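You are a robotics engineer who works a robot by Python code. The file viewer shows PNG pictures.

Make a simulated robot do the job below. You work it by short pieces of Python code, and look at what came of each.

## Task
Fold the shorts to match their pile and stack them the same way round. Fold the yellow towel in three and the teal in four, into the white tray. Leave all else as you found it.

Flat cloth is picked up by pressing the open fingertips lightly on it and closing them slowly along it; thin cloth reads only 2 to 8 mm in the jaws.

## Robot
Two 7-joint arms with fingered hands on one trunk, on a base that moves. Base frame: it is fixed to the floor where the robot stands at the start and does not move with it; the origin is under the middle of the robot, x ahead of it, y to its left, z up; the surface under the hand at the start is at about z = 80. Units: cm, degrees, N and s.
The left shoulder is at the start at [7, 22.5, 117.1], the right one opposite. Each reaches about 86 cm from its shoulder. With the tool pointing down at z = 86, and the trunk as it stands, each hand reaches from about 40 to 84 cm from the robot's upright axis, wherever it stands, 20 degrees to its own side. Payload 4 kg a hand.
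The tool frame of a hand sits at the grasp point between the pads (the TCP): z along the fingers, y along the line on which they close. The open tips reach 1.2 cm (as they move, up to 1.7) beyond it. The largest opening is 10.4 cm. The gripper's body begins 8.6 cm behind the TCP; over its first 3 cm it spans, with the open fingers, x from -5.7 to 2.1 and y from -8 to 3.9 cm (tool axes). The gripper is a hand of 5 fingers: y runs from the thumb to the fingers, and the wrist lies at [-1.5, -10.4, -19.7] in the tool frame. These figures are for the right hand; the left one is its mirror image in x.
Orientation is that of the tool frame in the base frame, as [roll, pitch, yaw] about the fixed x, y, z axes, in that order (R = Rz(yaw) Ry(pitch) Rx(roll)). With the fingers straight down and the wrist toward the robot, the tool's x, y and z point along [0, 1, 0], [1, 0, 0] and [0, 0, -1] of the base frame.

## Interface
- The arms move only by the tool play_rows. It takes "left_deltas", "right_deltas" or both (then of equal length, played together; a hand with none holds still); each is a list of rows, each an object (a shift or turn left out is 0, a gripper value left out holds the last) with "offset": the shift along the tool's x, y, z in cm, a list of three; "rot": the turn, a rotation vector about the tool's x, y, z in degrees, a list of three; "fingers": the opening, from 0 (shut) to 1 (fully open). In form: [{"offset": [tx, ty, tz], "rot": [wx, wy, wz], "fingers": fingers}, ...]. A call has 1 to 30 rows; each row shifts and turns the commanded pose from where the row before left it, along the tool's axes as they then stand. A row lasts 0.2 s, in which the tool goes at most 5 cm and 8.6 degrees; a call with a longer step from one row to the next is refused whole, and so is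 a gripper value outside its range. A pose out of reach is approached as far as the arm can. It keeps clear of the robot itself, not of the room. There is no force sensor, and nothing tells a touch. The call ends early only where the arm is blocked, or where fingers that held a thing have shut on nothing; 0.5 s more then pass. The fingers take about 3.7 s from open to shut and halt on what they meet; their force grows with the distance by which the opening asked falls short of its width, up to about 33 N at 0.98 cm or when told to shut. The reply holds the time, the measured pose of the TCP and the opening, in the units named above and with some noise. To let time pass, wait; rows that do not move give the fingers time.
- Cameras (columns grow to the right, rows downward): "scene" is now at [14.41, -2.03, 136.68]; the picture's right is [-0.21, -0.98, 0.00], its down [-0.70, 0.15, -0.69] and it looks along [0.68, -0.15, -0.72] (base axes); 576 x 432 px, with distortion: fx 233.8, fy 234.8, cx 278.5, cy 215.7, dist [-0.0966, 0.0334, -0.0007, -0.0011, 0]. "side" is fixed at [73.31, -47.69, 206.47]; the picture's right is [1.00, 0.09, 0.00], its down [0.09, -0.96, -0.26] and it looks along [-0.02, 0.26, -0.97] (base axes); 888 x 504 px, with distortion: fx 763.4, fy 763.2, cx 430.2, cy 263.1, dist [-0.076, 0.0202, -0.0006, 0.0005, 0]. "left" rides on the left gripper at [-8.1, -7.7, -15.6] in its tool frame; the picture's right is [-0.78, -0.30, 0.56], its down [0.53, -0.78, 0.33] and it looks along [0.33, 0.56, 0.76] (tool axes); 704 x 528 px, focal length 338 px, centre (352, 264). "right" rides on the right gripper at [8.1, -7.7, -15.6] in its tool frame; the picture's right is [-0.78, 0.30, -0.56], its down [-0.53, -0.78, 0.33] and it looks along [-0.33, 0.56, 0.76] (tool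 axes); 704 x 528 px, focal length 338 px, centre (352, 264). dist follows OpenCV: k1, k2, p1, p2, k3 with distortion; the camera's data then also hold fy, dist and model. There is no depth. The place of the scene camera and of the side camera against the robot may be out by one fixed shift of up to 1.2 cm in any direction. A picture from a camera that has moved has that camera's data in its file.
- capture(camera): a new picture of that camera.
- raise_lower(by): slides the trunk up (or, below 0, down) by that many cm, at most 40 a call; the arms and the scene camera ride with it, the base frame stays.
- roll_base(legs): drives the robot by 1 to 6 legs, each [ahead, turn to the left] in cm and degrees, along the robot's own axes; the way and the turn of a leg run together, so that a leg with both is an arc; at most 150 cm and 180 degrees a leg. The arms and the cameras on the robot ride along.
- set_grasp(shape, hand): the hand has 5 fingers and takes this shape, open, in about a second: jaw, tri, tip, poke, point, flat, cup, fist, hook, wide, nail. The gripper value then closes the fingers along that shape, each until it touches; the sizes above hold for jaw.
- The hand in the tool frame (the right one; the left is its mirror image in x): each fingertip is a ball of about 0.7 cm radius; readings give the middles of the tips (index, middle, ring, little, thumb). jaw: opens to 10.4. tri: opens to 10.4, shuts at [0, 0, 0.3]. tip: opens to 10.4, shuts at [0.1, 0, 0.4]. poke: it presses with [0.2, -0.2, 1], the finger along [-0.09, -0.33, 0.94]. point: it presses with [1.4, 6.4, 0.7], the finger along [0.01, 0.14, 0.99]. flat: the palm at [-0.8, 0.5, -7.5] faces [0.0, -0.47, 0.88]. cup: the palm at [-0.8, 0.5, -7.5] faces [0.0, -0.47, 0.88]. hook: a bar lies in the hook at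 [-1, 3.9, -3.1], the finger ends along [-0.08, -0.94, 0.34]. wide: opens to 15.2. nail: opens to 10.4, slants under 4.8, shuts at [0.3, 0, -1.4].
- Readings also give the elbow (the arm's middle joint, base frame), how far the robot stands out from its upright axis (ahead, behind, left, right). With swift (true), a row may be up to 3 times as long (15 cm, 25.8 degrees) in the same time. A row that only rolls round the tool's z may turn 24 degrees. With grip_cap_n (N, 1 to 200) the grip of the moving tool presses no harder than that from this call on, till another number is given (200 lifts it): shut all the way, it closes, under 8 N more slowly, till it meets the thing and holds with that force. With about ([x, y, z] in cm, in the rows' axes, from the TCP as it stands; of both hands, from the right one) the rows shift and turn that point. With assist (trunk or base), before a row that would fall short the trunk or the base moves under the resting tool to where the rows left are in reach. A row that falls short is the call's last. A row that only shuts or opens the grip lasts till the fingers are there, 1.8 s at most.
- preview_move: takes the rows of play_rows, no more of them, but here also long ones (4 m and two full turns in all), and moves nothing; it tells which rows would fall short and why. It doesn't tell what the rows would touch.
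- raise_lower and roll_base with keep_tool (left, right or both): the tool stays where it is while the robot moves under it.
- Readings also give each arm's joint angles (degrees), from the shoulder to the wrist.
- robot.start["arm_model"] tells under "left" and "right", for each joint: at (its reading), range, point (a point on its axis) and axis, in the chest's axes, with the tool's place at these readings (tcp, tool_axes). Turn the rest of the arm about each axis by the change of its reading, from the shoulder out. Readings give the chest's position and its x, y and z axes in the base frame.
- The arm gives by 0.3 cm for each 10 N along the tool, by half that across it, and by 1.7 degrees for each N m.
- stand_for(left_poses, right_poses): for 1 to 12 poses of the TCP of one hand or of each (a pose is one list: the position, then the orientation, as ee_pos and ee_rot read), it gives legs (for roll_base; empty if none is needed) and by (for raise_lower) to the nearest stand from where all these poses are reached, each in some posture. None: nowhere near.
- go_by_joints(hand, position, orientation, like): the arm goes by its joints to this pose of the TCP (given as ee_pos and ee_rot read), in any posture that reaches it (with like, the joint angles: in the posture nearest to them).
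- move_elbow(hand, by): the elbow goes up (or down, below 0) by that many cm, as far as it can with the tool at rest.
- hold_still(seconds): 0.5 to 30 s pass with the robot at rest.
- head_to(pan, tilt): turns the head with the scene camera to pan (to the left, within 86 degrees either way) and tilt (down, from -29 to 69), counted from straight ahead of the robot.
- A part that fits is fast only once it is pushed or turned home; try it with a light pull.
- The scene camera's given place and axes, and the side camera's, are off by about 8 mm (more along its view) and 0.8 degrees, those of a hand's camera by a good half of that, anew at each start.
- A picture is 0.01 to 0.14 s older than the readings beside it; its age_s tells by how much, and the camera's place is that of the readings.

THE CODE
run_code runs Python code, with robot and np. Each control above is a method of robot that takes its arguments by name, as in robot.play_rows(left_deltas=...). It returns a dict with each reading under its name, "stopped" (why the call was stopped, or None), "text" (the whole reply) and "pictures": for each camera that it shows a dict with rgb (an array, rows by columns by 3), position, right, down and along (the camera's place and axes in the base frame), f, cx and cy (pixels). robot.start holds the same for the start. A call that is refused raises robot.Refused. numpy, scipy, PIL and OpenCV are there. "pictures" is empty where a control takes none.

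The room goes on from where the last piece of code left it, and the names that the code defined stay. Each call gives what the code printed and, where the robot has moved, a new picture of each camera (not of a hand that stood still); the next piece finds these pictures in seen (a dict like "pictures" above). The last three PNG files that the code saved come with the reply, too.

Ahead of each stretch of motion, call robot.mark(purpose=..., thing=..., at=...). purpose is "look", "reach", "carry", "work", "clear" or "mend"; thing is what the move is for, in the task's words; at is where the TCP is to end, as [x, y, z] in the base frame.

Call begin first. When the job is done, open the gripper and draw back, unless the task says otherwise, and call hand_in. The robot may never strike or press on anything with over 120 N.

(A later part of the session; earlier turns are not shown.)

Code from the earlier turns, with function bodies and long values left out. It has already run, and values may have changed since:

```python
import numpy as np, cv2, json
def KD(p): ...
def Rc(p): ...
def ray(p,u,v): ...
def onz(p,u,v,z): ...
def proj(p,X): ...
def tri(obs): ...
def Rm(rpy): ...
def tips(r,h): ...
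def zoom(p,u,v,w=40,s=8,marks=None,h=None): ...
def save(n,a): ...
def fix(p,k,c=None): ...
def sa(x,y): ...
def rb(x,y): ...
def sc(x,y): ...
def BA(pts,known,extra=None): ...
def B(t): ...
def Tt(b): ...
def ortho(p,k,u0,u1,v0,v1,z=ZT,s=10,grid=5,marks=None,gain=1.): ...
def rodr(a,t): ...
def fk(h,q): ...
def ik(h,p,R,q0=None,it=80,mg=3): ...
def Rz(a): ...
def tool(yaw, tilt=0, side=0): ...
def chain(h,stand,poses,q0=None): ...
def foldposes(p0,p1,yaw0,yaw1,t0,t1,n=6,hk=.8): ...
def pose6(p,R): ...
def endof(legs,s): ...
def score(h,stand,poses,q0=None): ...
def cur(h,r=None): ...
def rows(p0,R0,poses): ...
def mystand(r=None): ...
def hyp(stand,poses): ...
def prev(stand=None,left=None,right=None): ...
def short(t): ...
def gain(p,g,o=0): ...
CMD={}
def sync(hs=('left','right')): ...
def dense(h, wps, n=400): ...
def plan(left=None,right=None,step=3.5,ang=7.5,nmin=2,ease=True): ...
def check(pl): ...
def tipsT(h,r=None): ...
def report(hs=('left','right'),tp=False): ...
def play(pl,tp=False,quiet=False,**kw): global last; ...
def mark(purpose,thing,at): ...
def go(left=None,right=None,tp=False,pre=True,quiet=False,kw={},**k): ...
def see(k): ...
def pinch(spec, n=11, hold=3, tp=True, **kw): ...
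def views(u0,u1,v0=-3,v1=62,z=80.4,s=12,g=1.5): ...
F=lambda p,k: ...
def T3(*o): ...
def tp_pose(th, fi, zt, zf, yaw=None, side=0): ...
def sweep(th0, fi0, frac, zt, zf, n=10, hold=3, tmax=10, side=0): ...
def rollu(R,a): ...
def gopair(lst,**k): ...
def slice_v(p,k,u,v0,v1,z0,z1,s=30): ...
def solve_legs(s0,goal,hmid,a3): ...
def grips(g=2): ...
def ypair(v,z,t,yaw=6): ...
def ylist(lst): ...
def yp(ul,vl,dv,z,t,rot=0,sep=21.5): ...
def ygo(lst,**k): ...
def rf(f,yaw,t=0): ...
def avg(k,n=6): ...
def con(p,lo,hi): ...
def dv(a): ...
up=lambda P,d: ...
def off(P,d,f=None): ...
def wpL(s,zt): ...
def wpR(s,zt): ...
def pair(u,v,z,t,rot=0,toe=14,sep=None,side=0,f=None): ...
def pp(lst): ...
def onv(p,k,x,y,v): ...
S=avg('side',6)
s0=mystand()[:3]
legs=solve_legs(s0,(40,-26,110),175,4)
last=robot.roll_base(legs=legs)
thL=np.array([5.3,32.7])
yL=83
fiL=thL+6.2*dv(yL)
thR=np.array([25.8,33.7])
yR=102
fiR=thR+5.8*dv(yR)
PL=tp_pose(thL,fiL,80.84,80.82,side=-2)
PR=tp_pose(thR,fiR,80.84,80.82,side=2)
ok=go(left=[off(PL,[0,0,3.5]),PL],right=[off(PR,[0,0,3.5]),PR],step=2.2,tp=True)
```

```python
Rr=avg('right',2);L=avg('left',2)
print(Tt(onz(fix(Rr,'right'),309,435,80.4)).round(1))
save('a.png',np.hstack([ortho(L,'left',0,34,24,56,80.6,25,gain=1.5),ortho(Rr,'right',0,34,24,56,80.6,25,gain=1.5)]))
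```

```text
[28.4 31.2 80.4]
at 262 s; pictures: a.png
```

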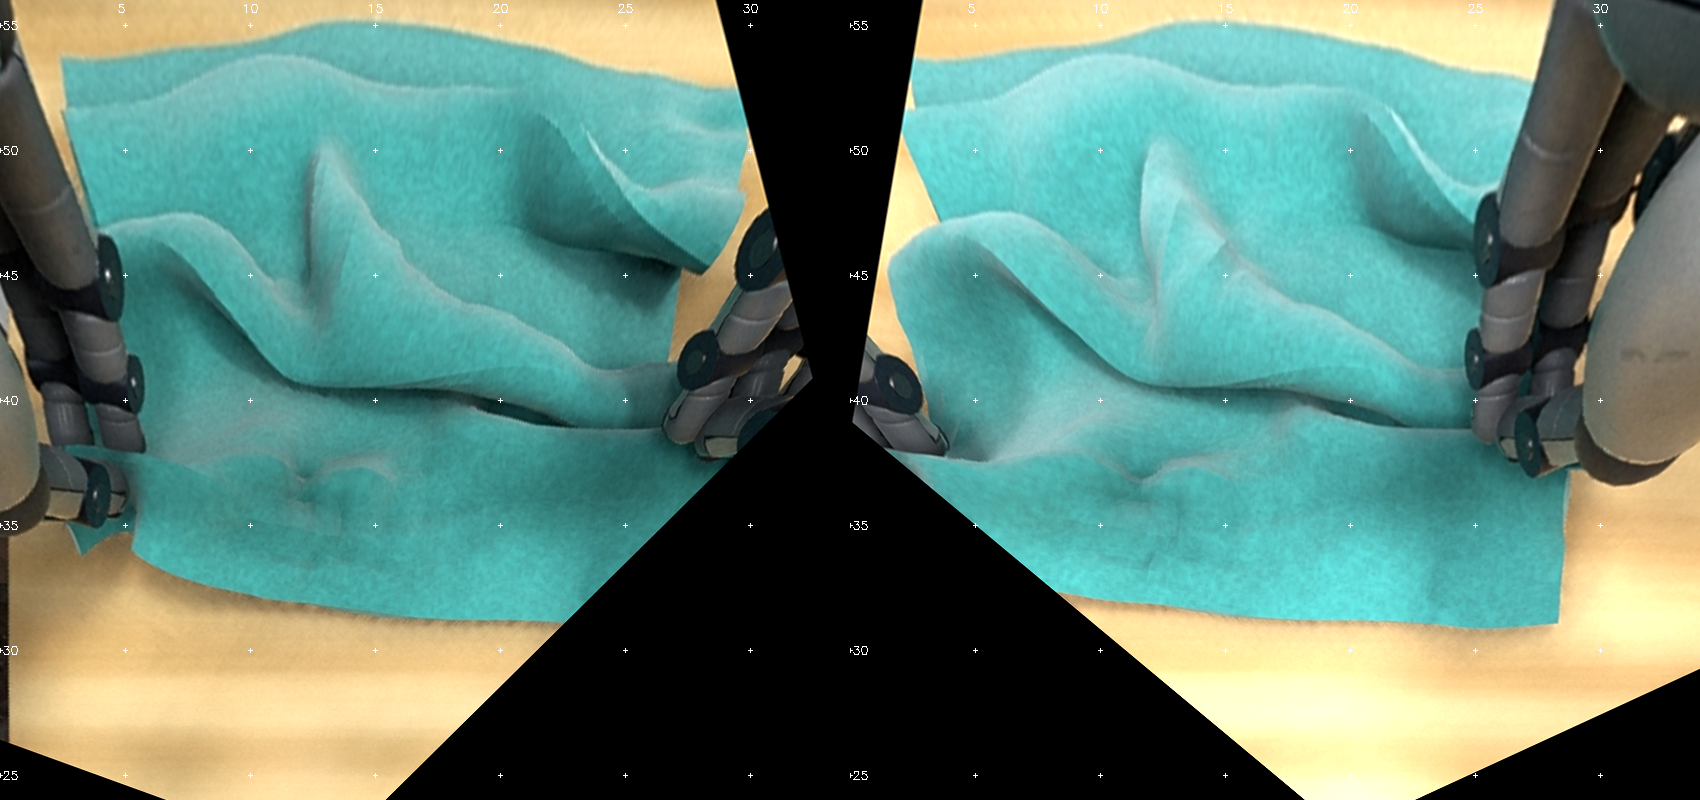

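```python
thR=np.array([26.4,31.8]);yR=102;fiR=thR+5.7*dv(yR)
PR=tp_pose(thR,fiR,80.75,81.2,side=2)
mark('mend','teal towel',PR[0])
ok=go(right=[off(PR,[0,0,2.2]),PR],step=1.6,tp=True)
save('a.png',zoom(gain(see('right'),1.6),345,320,80,5))
```

```text
right at [25.74 34.52 81.72] err [-0.09 -0.04  0.38] rot err [ 0.2 -0.1  0.1] open 4.22 elbow [ 58.  21. 114.]
   tips [[24.62, 37.05, 81.55], [26.25, 37.58, 81.64], [27.89, 37.86, 81.8], [29.36, 38.16, 83.09], [26.32, 31.73, 81.12]] 
   tool [[0.55, 2.68, 0.45], [-1.15, 2.87, 0.32], [-2.81, 2.81, 0.1], [-4.26, 2.92, -1.23], [0.0, -2.89, 0.32]]
at 264 s; pictures: scene, right, side, a.png
```

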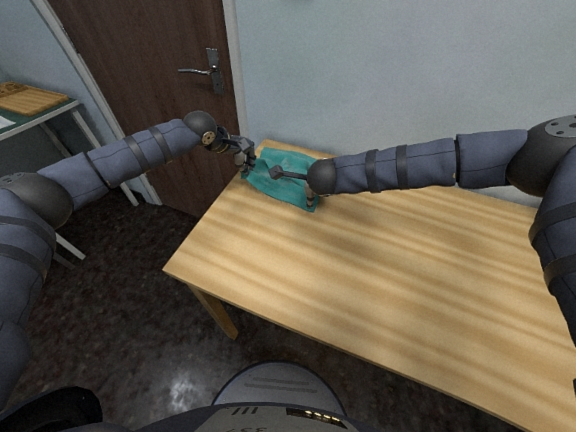

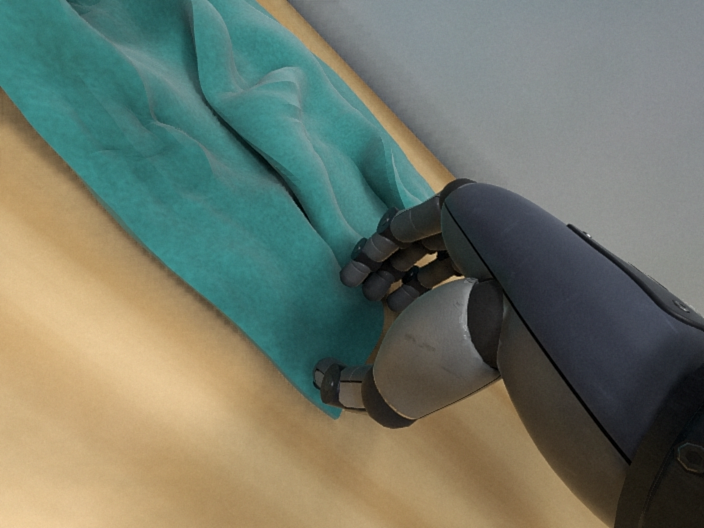

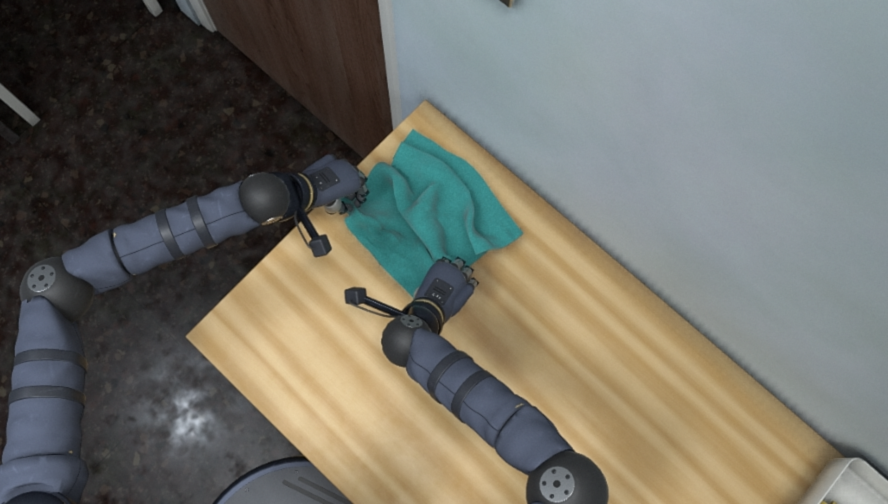

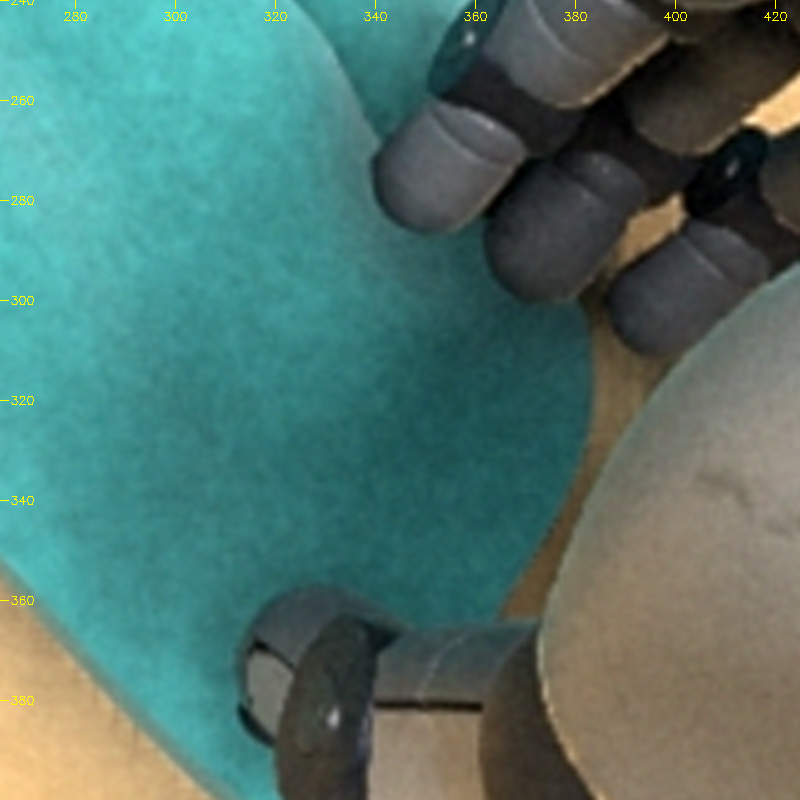

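```python
sr=sweep(thR,fiR,0.7,80.8,81.15,n=9,hold=2,side=2)
mark('mend','teal towel',sr[-1][0])
play({'right':sr+[off(sr[-1],[0,0,d]) for d in (0.15,0.3,0.45,0.7,1.3,2.3,3.3)]},tp=True,grip_cap_n=14)
grips(1.8)
```

```text
right at [25.58 35.3  84.52] err [-0.08 -0.05 -0.02] rot err [-0.   0.  -0.1] open 0.62 elbow [ 59.  21. 116.]
   tips [[24.66, 36.36, 84.36], [26.38, 36.53, 84.34], [28.2, 36.44, 84.4], [29.72, 36.82, 85.69], [25.52, 34.86, 84.37]] 
   tool [[0.67, 1.18, 0.39], [-1.05, 0.99, 0.32], [-2.8, 0.54, 0.12], [-4.32, 0.82, -1.2], [0.15, -0.44, 0.08]]
at 268 s; pictures: scene, right, side, a.png
```

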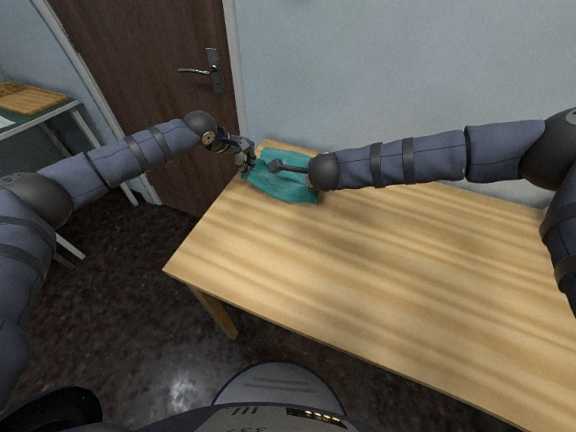

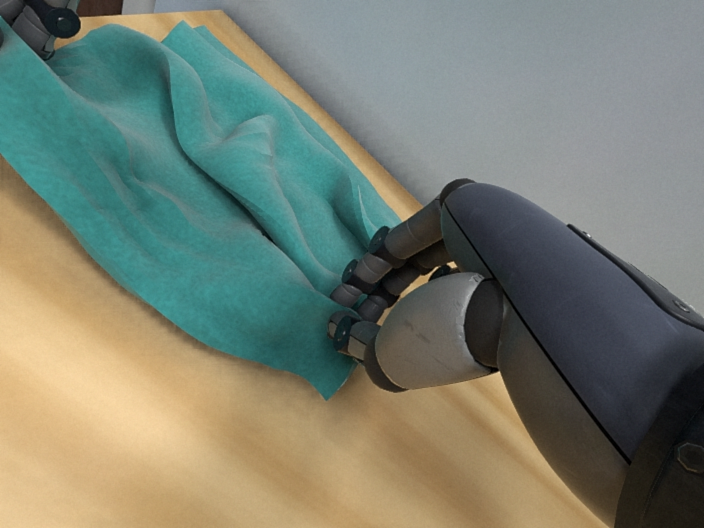

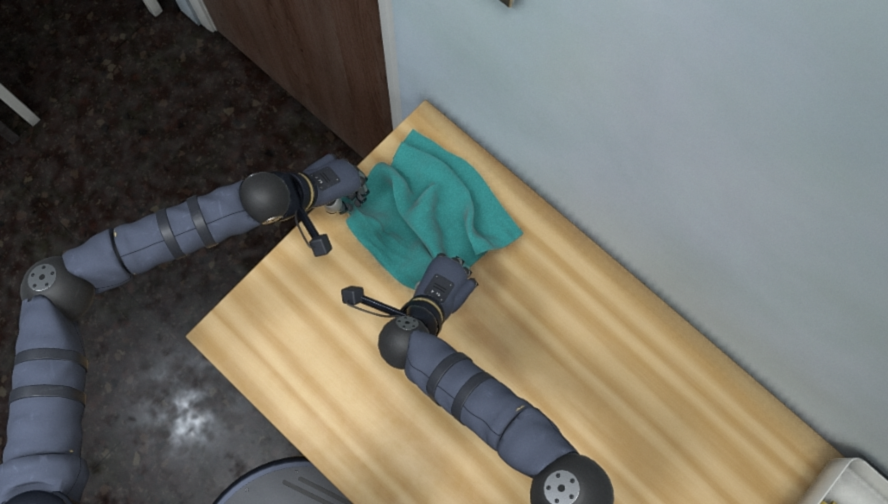

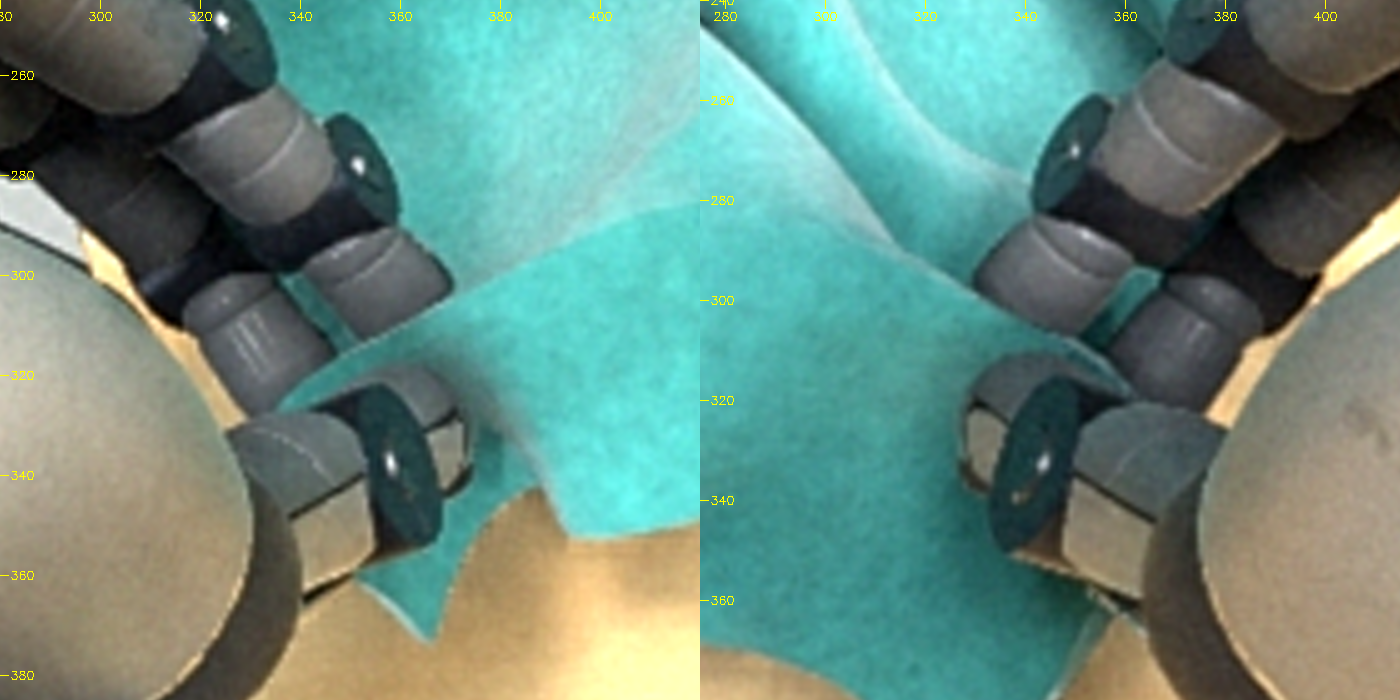

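```python
lst=[pair(17,38,100,14,3,9,sep=21.2),pair(24,44,114,26,4,7,sep=21.8),pair(29,48,120,32,4,7,sep=21.8)]
mark('work','teal towel',lst[-1][0][0])
go(**pp(lst),step=3)
print(last['left_joint angles'],last['right_joint angles'],mystand())
SC=avg('scene',4);L=avg('left',2);Rr=avg('right',2)
save('a.png',zoom(gain(SC,1.5),310,125,100,5))
```

```text
left at [ 18.14  47.24 119.89] err [ 0.02 -0.   -0.11] rot err [ 0.1 -0.  -0. ] open 0.62 elbow [  1.   3. 119.]
right at [ 39.83  48.76 119.98] err [-0.04 -0.   -0.02] rot err [-0.1  0.1  0.1] open 0.53 elbow [ 72.  15. 128.]
[100.7, 13.0, -71.2, 63.2, 53.2, -53.8, 36.0] [128.2, 40.3, -111.5, 90.1, 57.1, -57.3, 69.3] (np.float64(39.89198304795607), np.float64(-25.113976764076337), np.float64(107.73779453131303), np.float64(111.96))
at 277 s; pictures: scene, right, left, side, a.png
```

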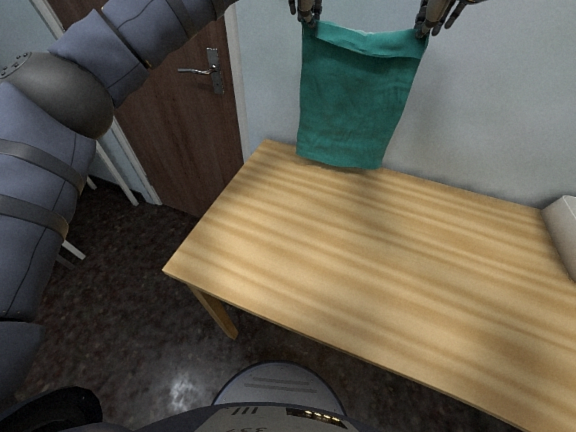

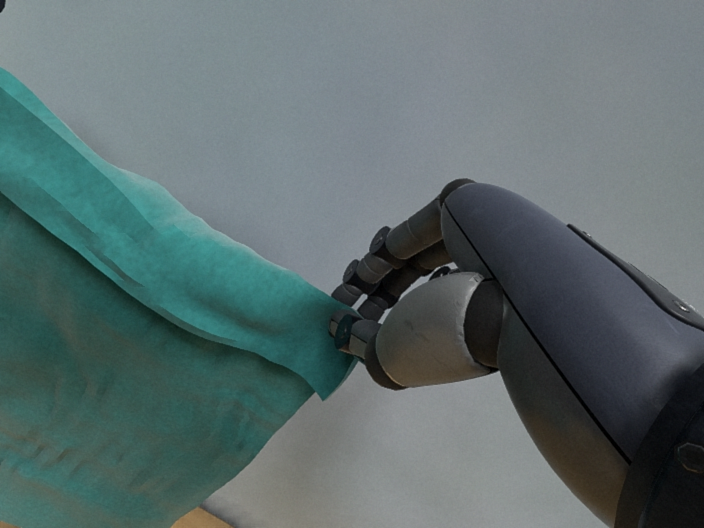

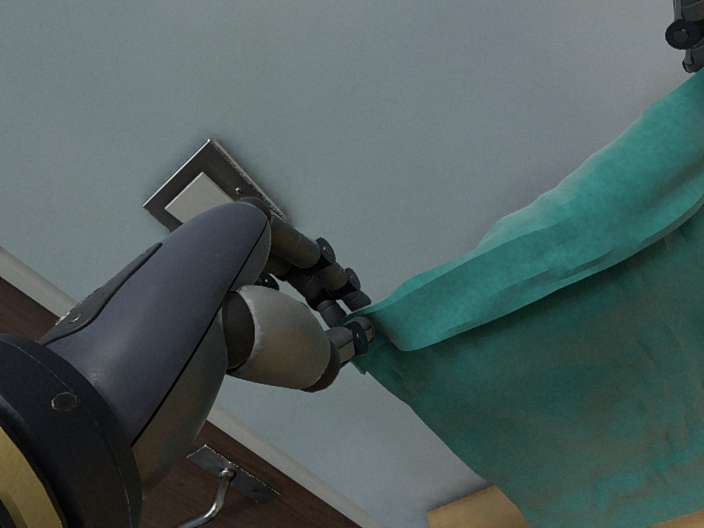

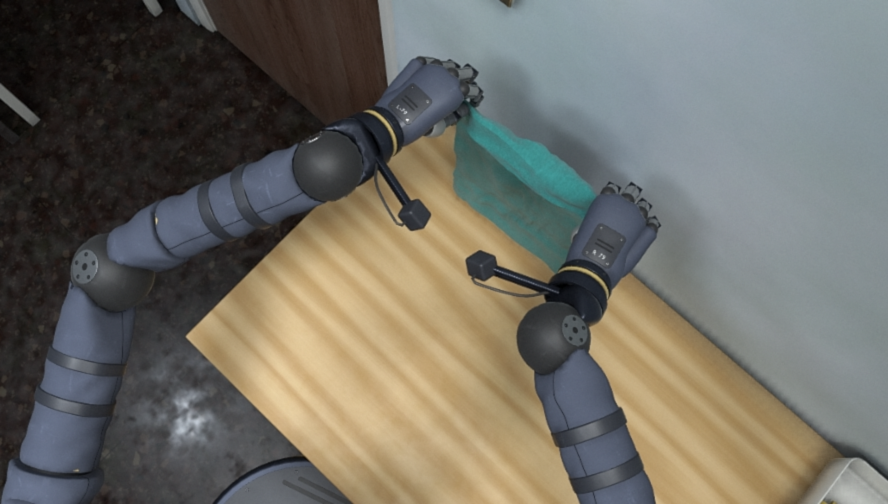

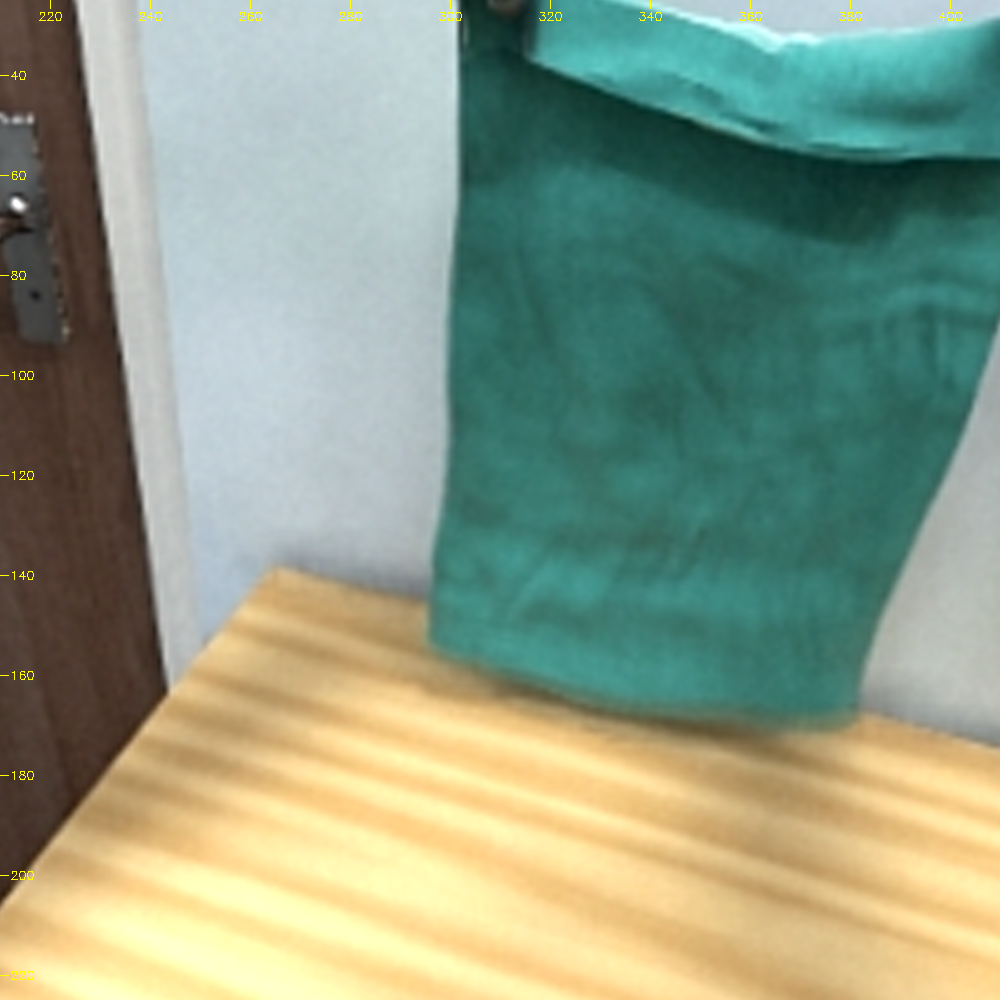

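```python
report()
SC=avg('scene',4);S=avg('side',3)
print(T3((SC,'scene',296,153),(S,'side',455,193)))
for xy in [(296,153),(335,166),(381,169)]: print(onv(SC,'scene',*xy,47.5))
save('a.png',zoom(gain(S,1.5),520,190,100,5))
save('b.png',zoom(gain(SC,1.5),350,100,100,5))
```

```text
left at [ 18.14  47.24 119.89] err [ 0.02 -0.   -0.11] rot err [ 0.1 -0.  -0. ] open 0.62 elbow [  1.   3. 119.]
right at [ 39.83  48.76 119.98] err [-0.04 -0.   -0.02] rot err [-0.1  0.1  0.1] open 0.53 elbow [ 72.  15. 128.]
(array([17.03, 48.1 , 85.36]), [0.31, 0.31])
[16.9 47.5 85.8]
[29.8 47.5 84.7]
[42.8 47.5 87.9]
at 277 s; pictures: a.png, b.png
```

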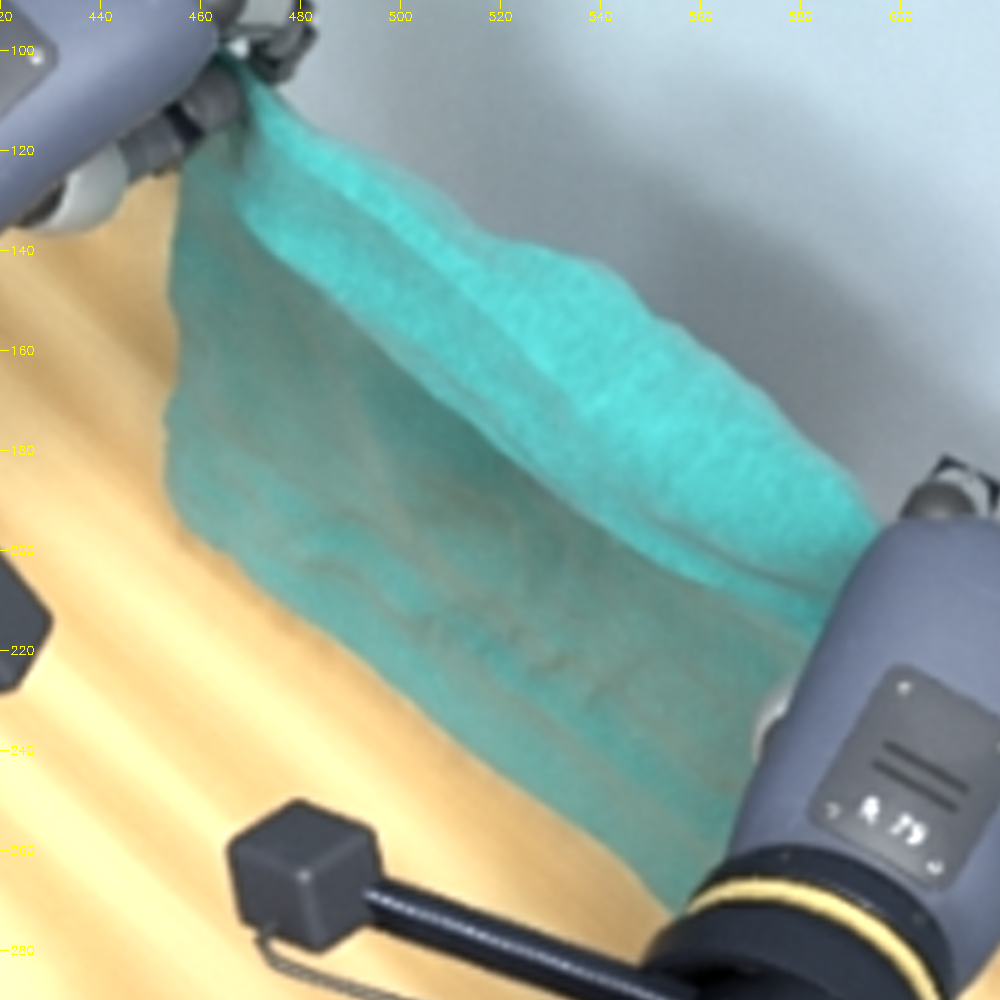

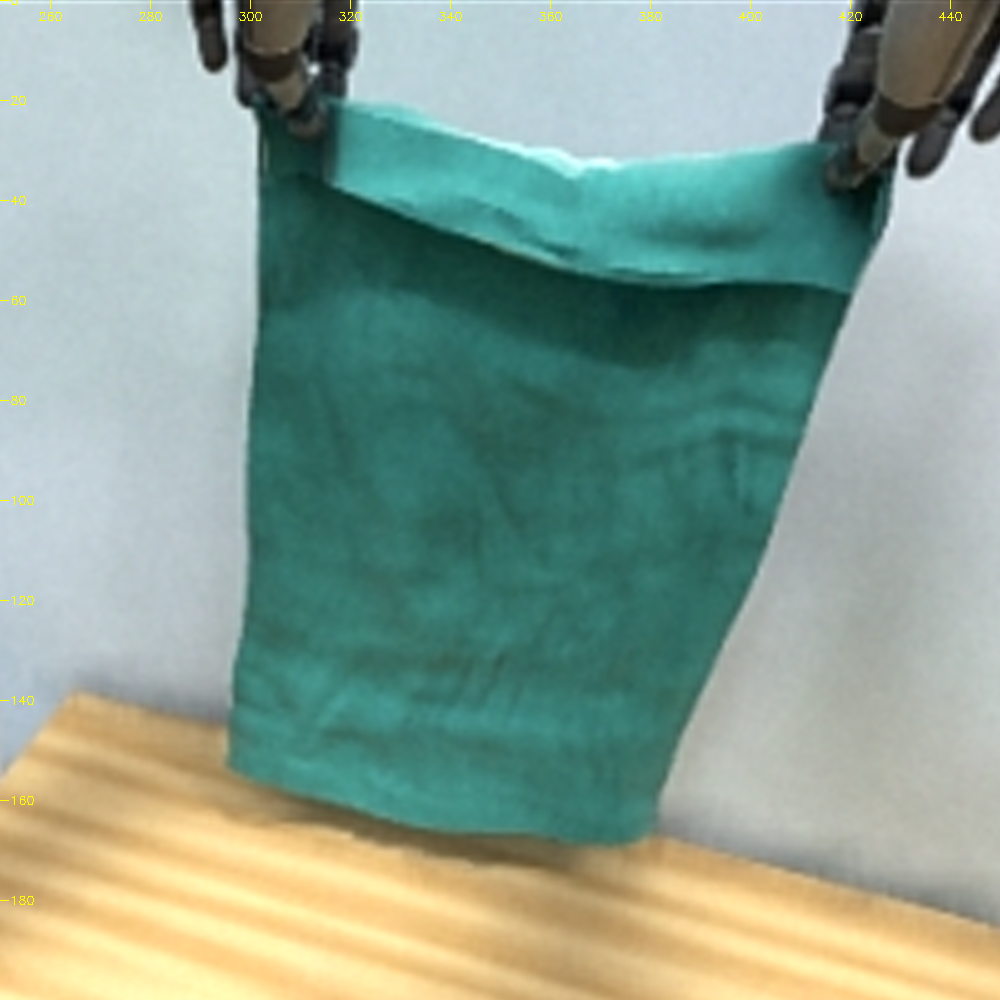

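```python
K=dict(rot=4,toe=7,sep=21.8)
lst=[pair(30,51,117,31,**K),pair(30.2,49.5,113.6,29,**K),pair(31.2,35,99.5,16,**K),pair(32.1,22.5,88.2,5,**K),pair(32.4,18.0,85.8,1,**K),pair(32.4,17.8,82.4,0,**K)]
pl=plan(**pp(lst),step=2.6);c=check(pl);print(len(pl['left']),c)
if 'short' not in c:
    mark('work','teal towel',lst[-1][0][0]);play(pl,tp=True)
    print(last['left_joint angles'],last['right_joint angles'],mystand())
    views(5,60,5,60,80.5,15,1.4)
```

```text
23 every row is in reach
left at [21.52 17.05 82.31] err [-0.    0.01 -0.09] rot err [ 0.2 -0.1  0.1] open 0.5 elbow [ -9.  -6. 103.]
   tips [[22.21, 18.15, 81.81], [20.45, 18.05, 82.05], [18.8, 17.68, 82.34], [17.4, 18.0, 83.52], [21.68, 16.47, 82.11]] 
   tool [[-0.63, 1.13, 0.51], [1.12, 0.94, 0.26], [2.75, 0.49, -0.03], [4.17, 0.74, -1.21], [-0.18, -0.57, 0.2]]
right at [43.17 18.54 82.37] err [-0.1  -0.02 -0.03] rot err [ 0.2 -0.1 -0. ] open 0.5 elbow [ 73.  18. 115.]
   tips [[42.47, 19.57, 81.95], [44.21, 19.63, 82.09], [45.83, 19.48, 82.2], [47.29, 20.0, 83.63], [43.07, 18.07, 82.28]] 
   tool [[0.49, 1.15, 0.42], [-1.23, 0.87, 0.29], [-2.79, 0.42, 0.18], [-4.33, 0.66, -1.25], [0.19, -0.44, 0.09]]
[71.3, 36.7, -89.8, 124.0, 36.5, -75.5, 71.5] [99.8, 45.6, -125.4, 140.1, 35.0, -79.1, 114.1] (np.float64(39.87420259407126), np.float64(-25.140127394272376), np.float64(107.74319165923077), np.float64(111.91))
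at 282 s; pictures: scene, right, left, side, a.png
```

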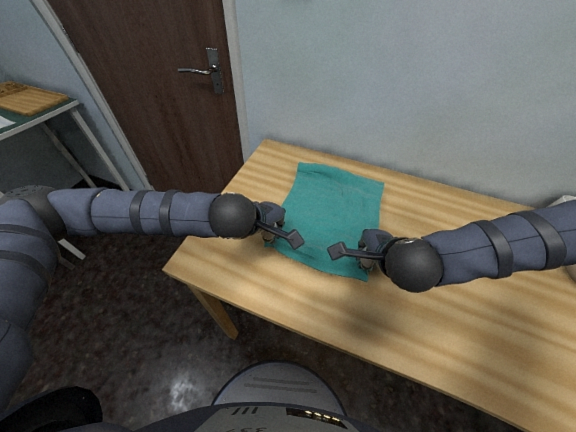

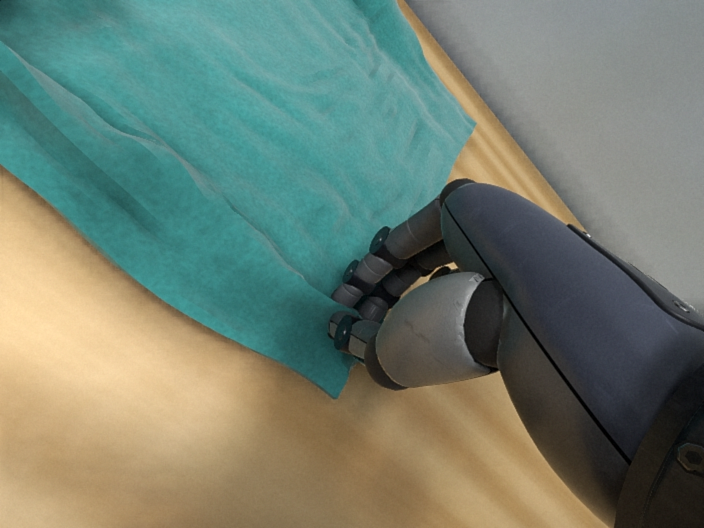

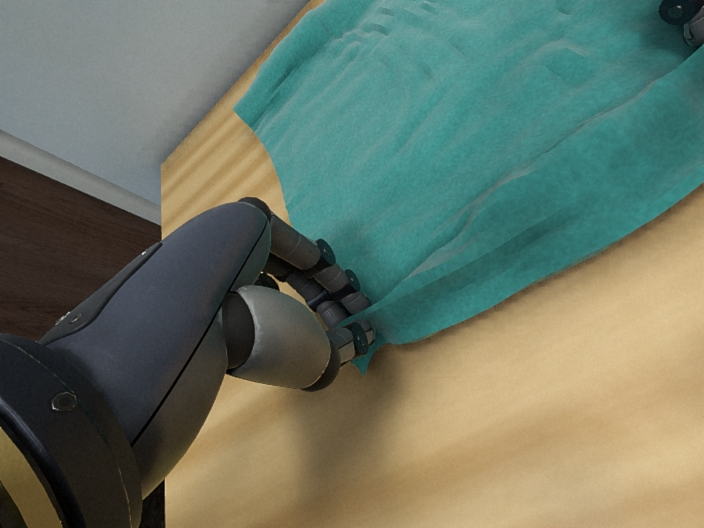

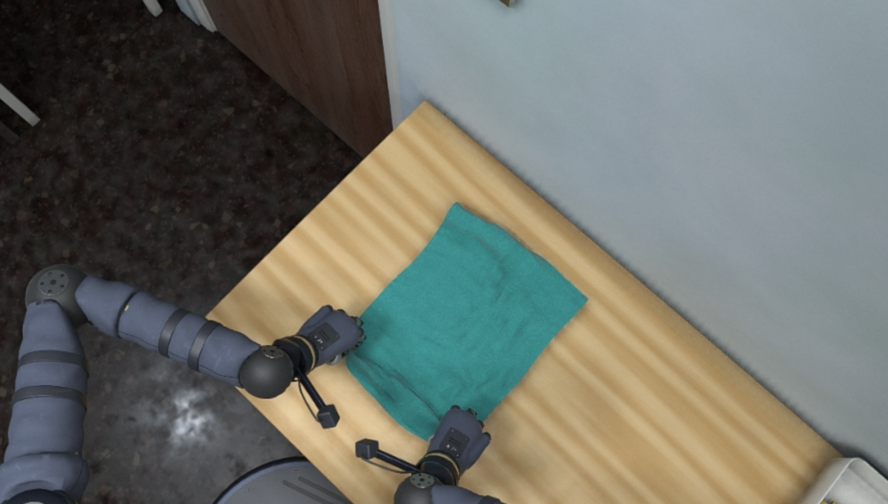

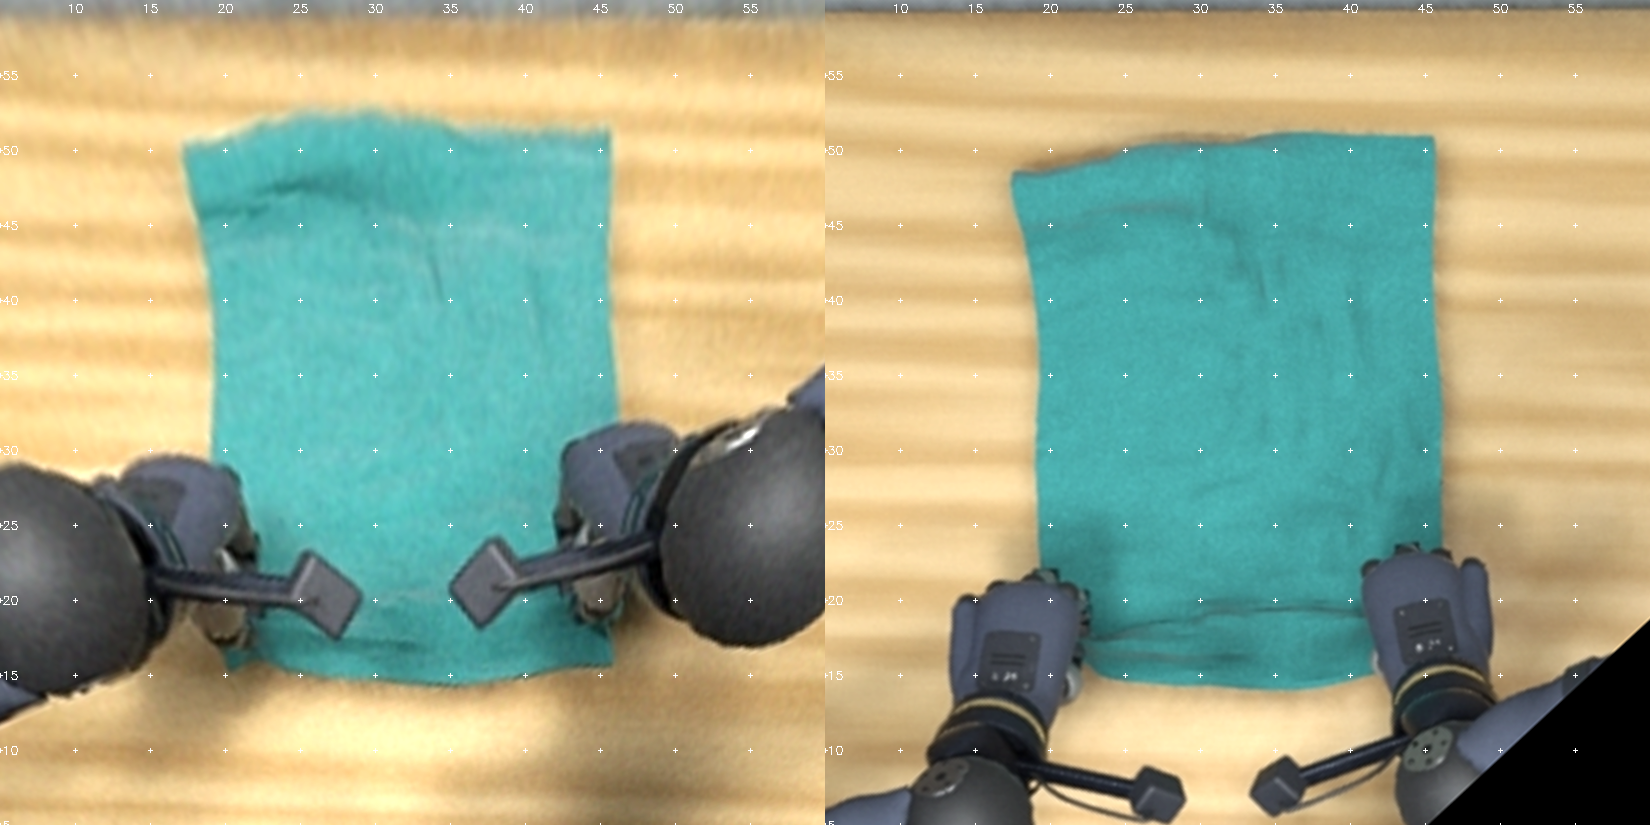

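```python
def rel(h,yaw,spans,zt,zf):
    p=CMD[h][0][:2];fi=p+0.75*dv(yaw)
    return [tp_pose(fi-s*dv(yaw),fi,zt,zf) for s in spans]
sp=[1.5,1.9,2.4,2.9,3.4,3.9,4.4,4.9,5.3]
l=rel('left',87,sp,81.05,81.05);r=rel('right',101,sp,81.05,81.05)
l=[off(l[0],[0,0,.4],0.)]+l;r=[off(r[0],[0,0,.4],0.)]+r
l+=[off(l[-1],[0,0,d],l[-1][2]+e) for d,e in((.5,.02),(1.5,.04),(3,.06))];r+=[off(r[-1],[0,0,d],r[-1][2]+e) for d,e in((.5,.02),(1.5,.04),(3,.06))]
mark('clear','teal towel',l[-1][0])
play({'left':l,'right':r})
views(5,60,5,60,80.5,15,1.4)
```

```text
STOP None time: 285.1
left_ee_pos: [56.49, -32.24, 84.32]
left_ee_rot: [178.8, -0.2, 139.6]
left_opening: 4.1
left_shape: jaw
left_fingertips: [[-0.55, 2.86, 0.25], [1.08, 2.98, 0.4], [2.74, 2.91, -0.03], [4.3, 3.11, -1.1], [0.02, -2.88, 0.29]]
left_joint angles: [73.0, 38.7, -89.3, 129.7, 37.0, -78.6, 73.5]
left_elbow: [18.6, -30.6, 104.0]
right_ee_pos: [75.07, -44.35, 82.8]
right_ee_rot: [179.1, 0.2, 153.5]
right_opening: 4.37
right_shape: jaw
right_fingertips: [[0.6, 2.88, 0.36], [-1.13, 2.9, 0.37], [-
left at [21.41 15.11 84.32] err [-0.02 -0.03 -0.09] rot err [ 0.2  0.2 -0. ] open 4.1 elbow [-10.  -7. 104.]
right at [43.52 16.76 82.8 ] err [-0.11  0.07 -1.61] rot err [-0.  -0.2 -0.1] open 4.37 elbow [ 74.  18. 113.]
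at 285 s; pictures: scene, right, left, side, a.png
```

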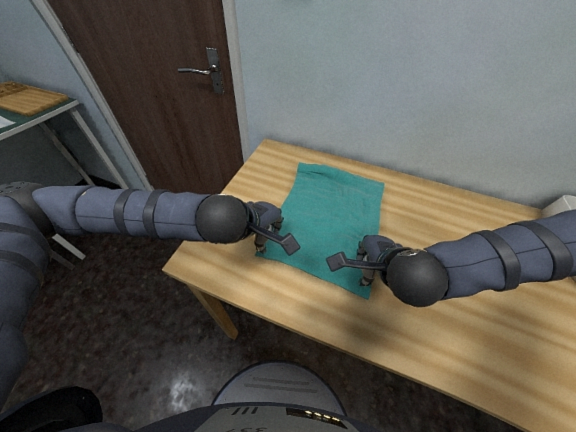

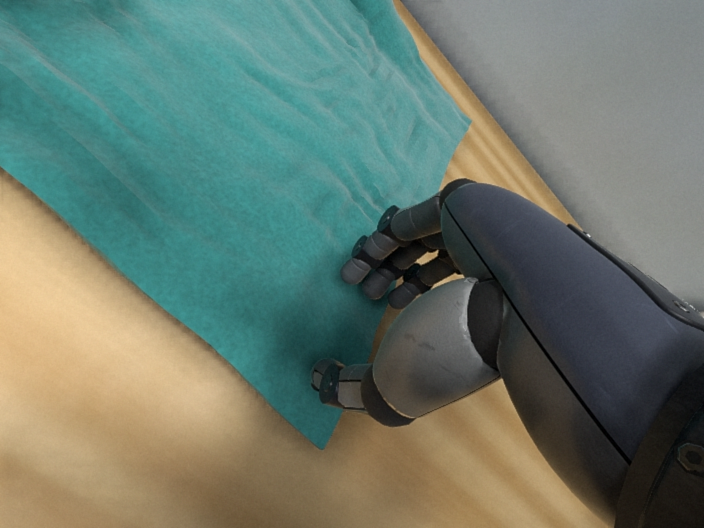

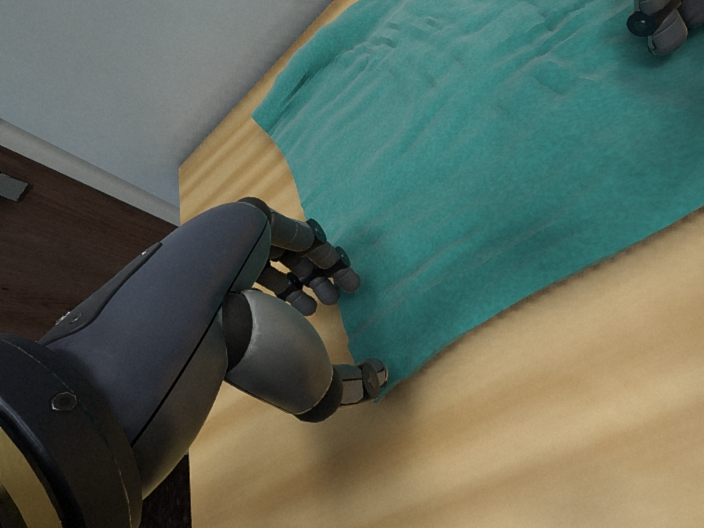

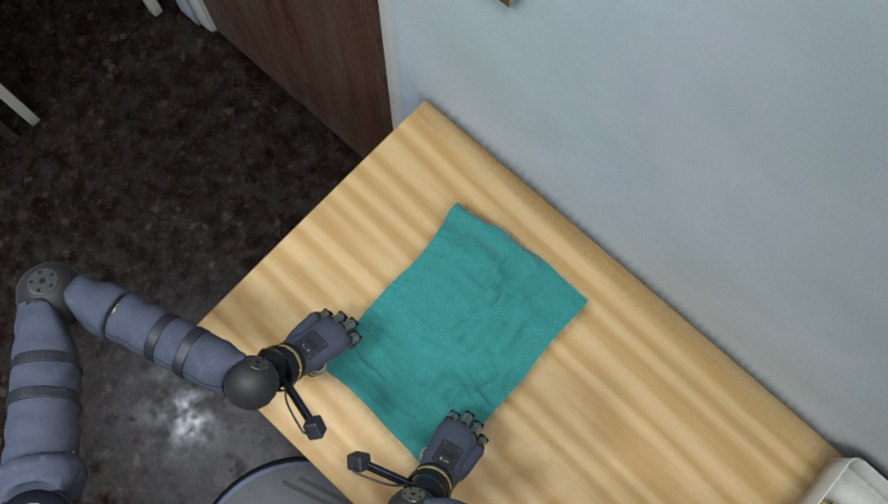

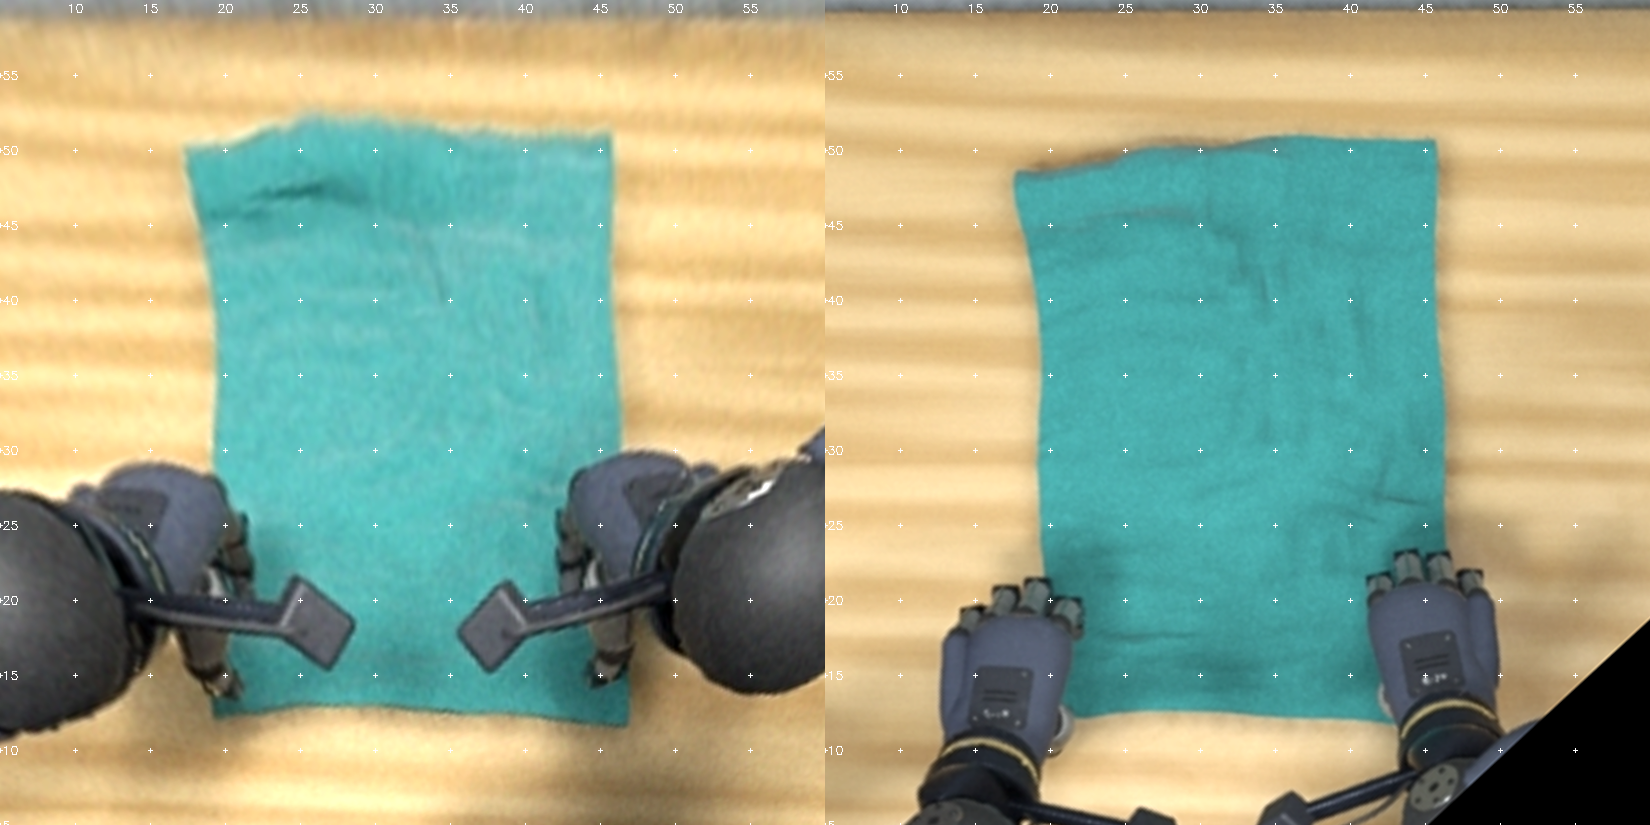

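```python
print([l for l in last['text'].split('\n') if 'short' in l]);print(last['right_joint angles'])
S=avg('side',4);L=avg('left',2);Rr=avg('right',2)
yL,yR=84,94
cL=np.array([21.9,31.75]);cR=np.array([43.6,31.35])
thL=cL-3.1*dv(yL);fiL=cL+3.1*dv(yL);thR=cR-3.1*dv(yR);fiR=cR+3.1*dv(yR)
PL=tp_pose(thL,fiL,80.82,80.82,side=-1.5);PR=tp_pose(thR,fiR,80.82,80.82,side=1.5)
pl=plan(left=[off(PL,[0,-7,4]),off(PL,[0,0,2.2]),PL],right=[off(PR,[0,-7,4]),off(PR,[0,0,2.2]),PR],step=2.6);print(check(pl))
print(T3((S,'side',457,203.5),(L,'left',252,117)))
save('a.png',np.hstack([ortho(L,'left',14,50,6,56,80.4,20,gain=1.4),ortho(Rr,'right',14,50,6,56,80.4,20,gain=1.4)]))
save('b.png',zoom(gain(L,1.7),300,85,80,6))
```

```text
['right hand out of reach, approached as far as the arm can: row 13 (row 13: joint 4 at its end (1 is at the shoulder); short by 1.6 cm and 0.0 degrees)']
[96.2, 46.4, -122.2, 143.7, 33.3, -84.4, 114.6]
every row is in reach
(array([17.88, 47.87, 82.06]), [0.29, 0.29])
at 285 s; pictures: scene, side, a.png, b.png
```

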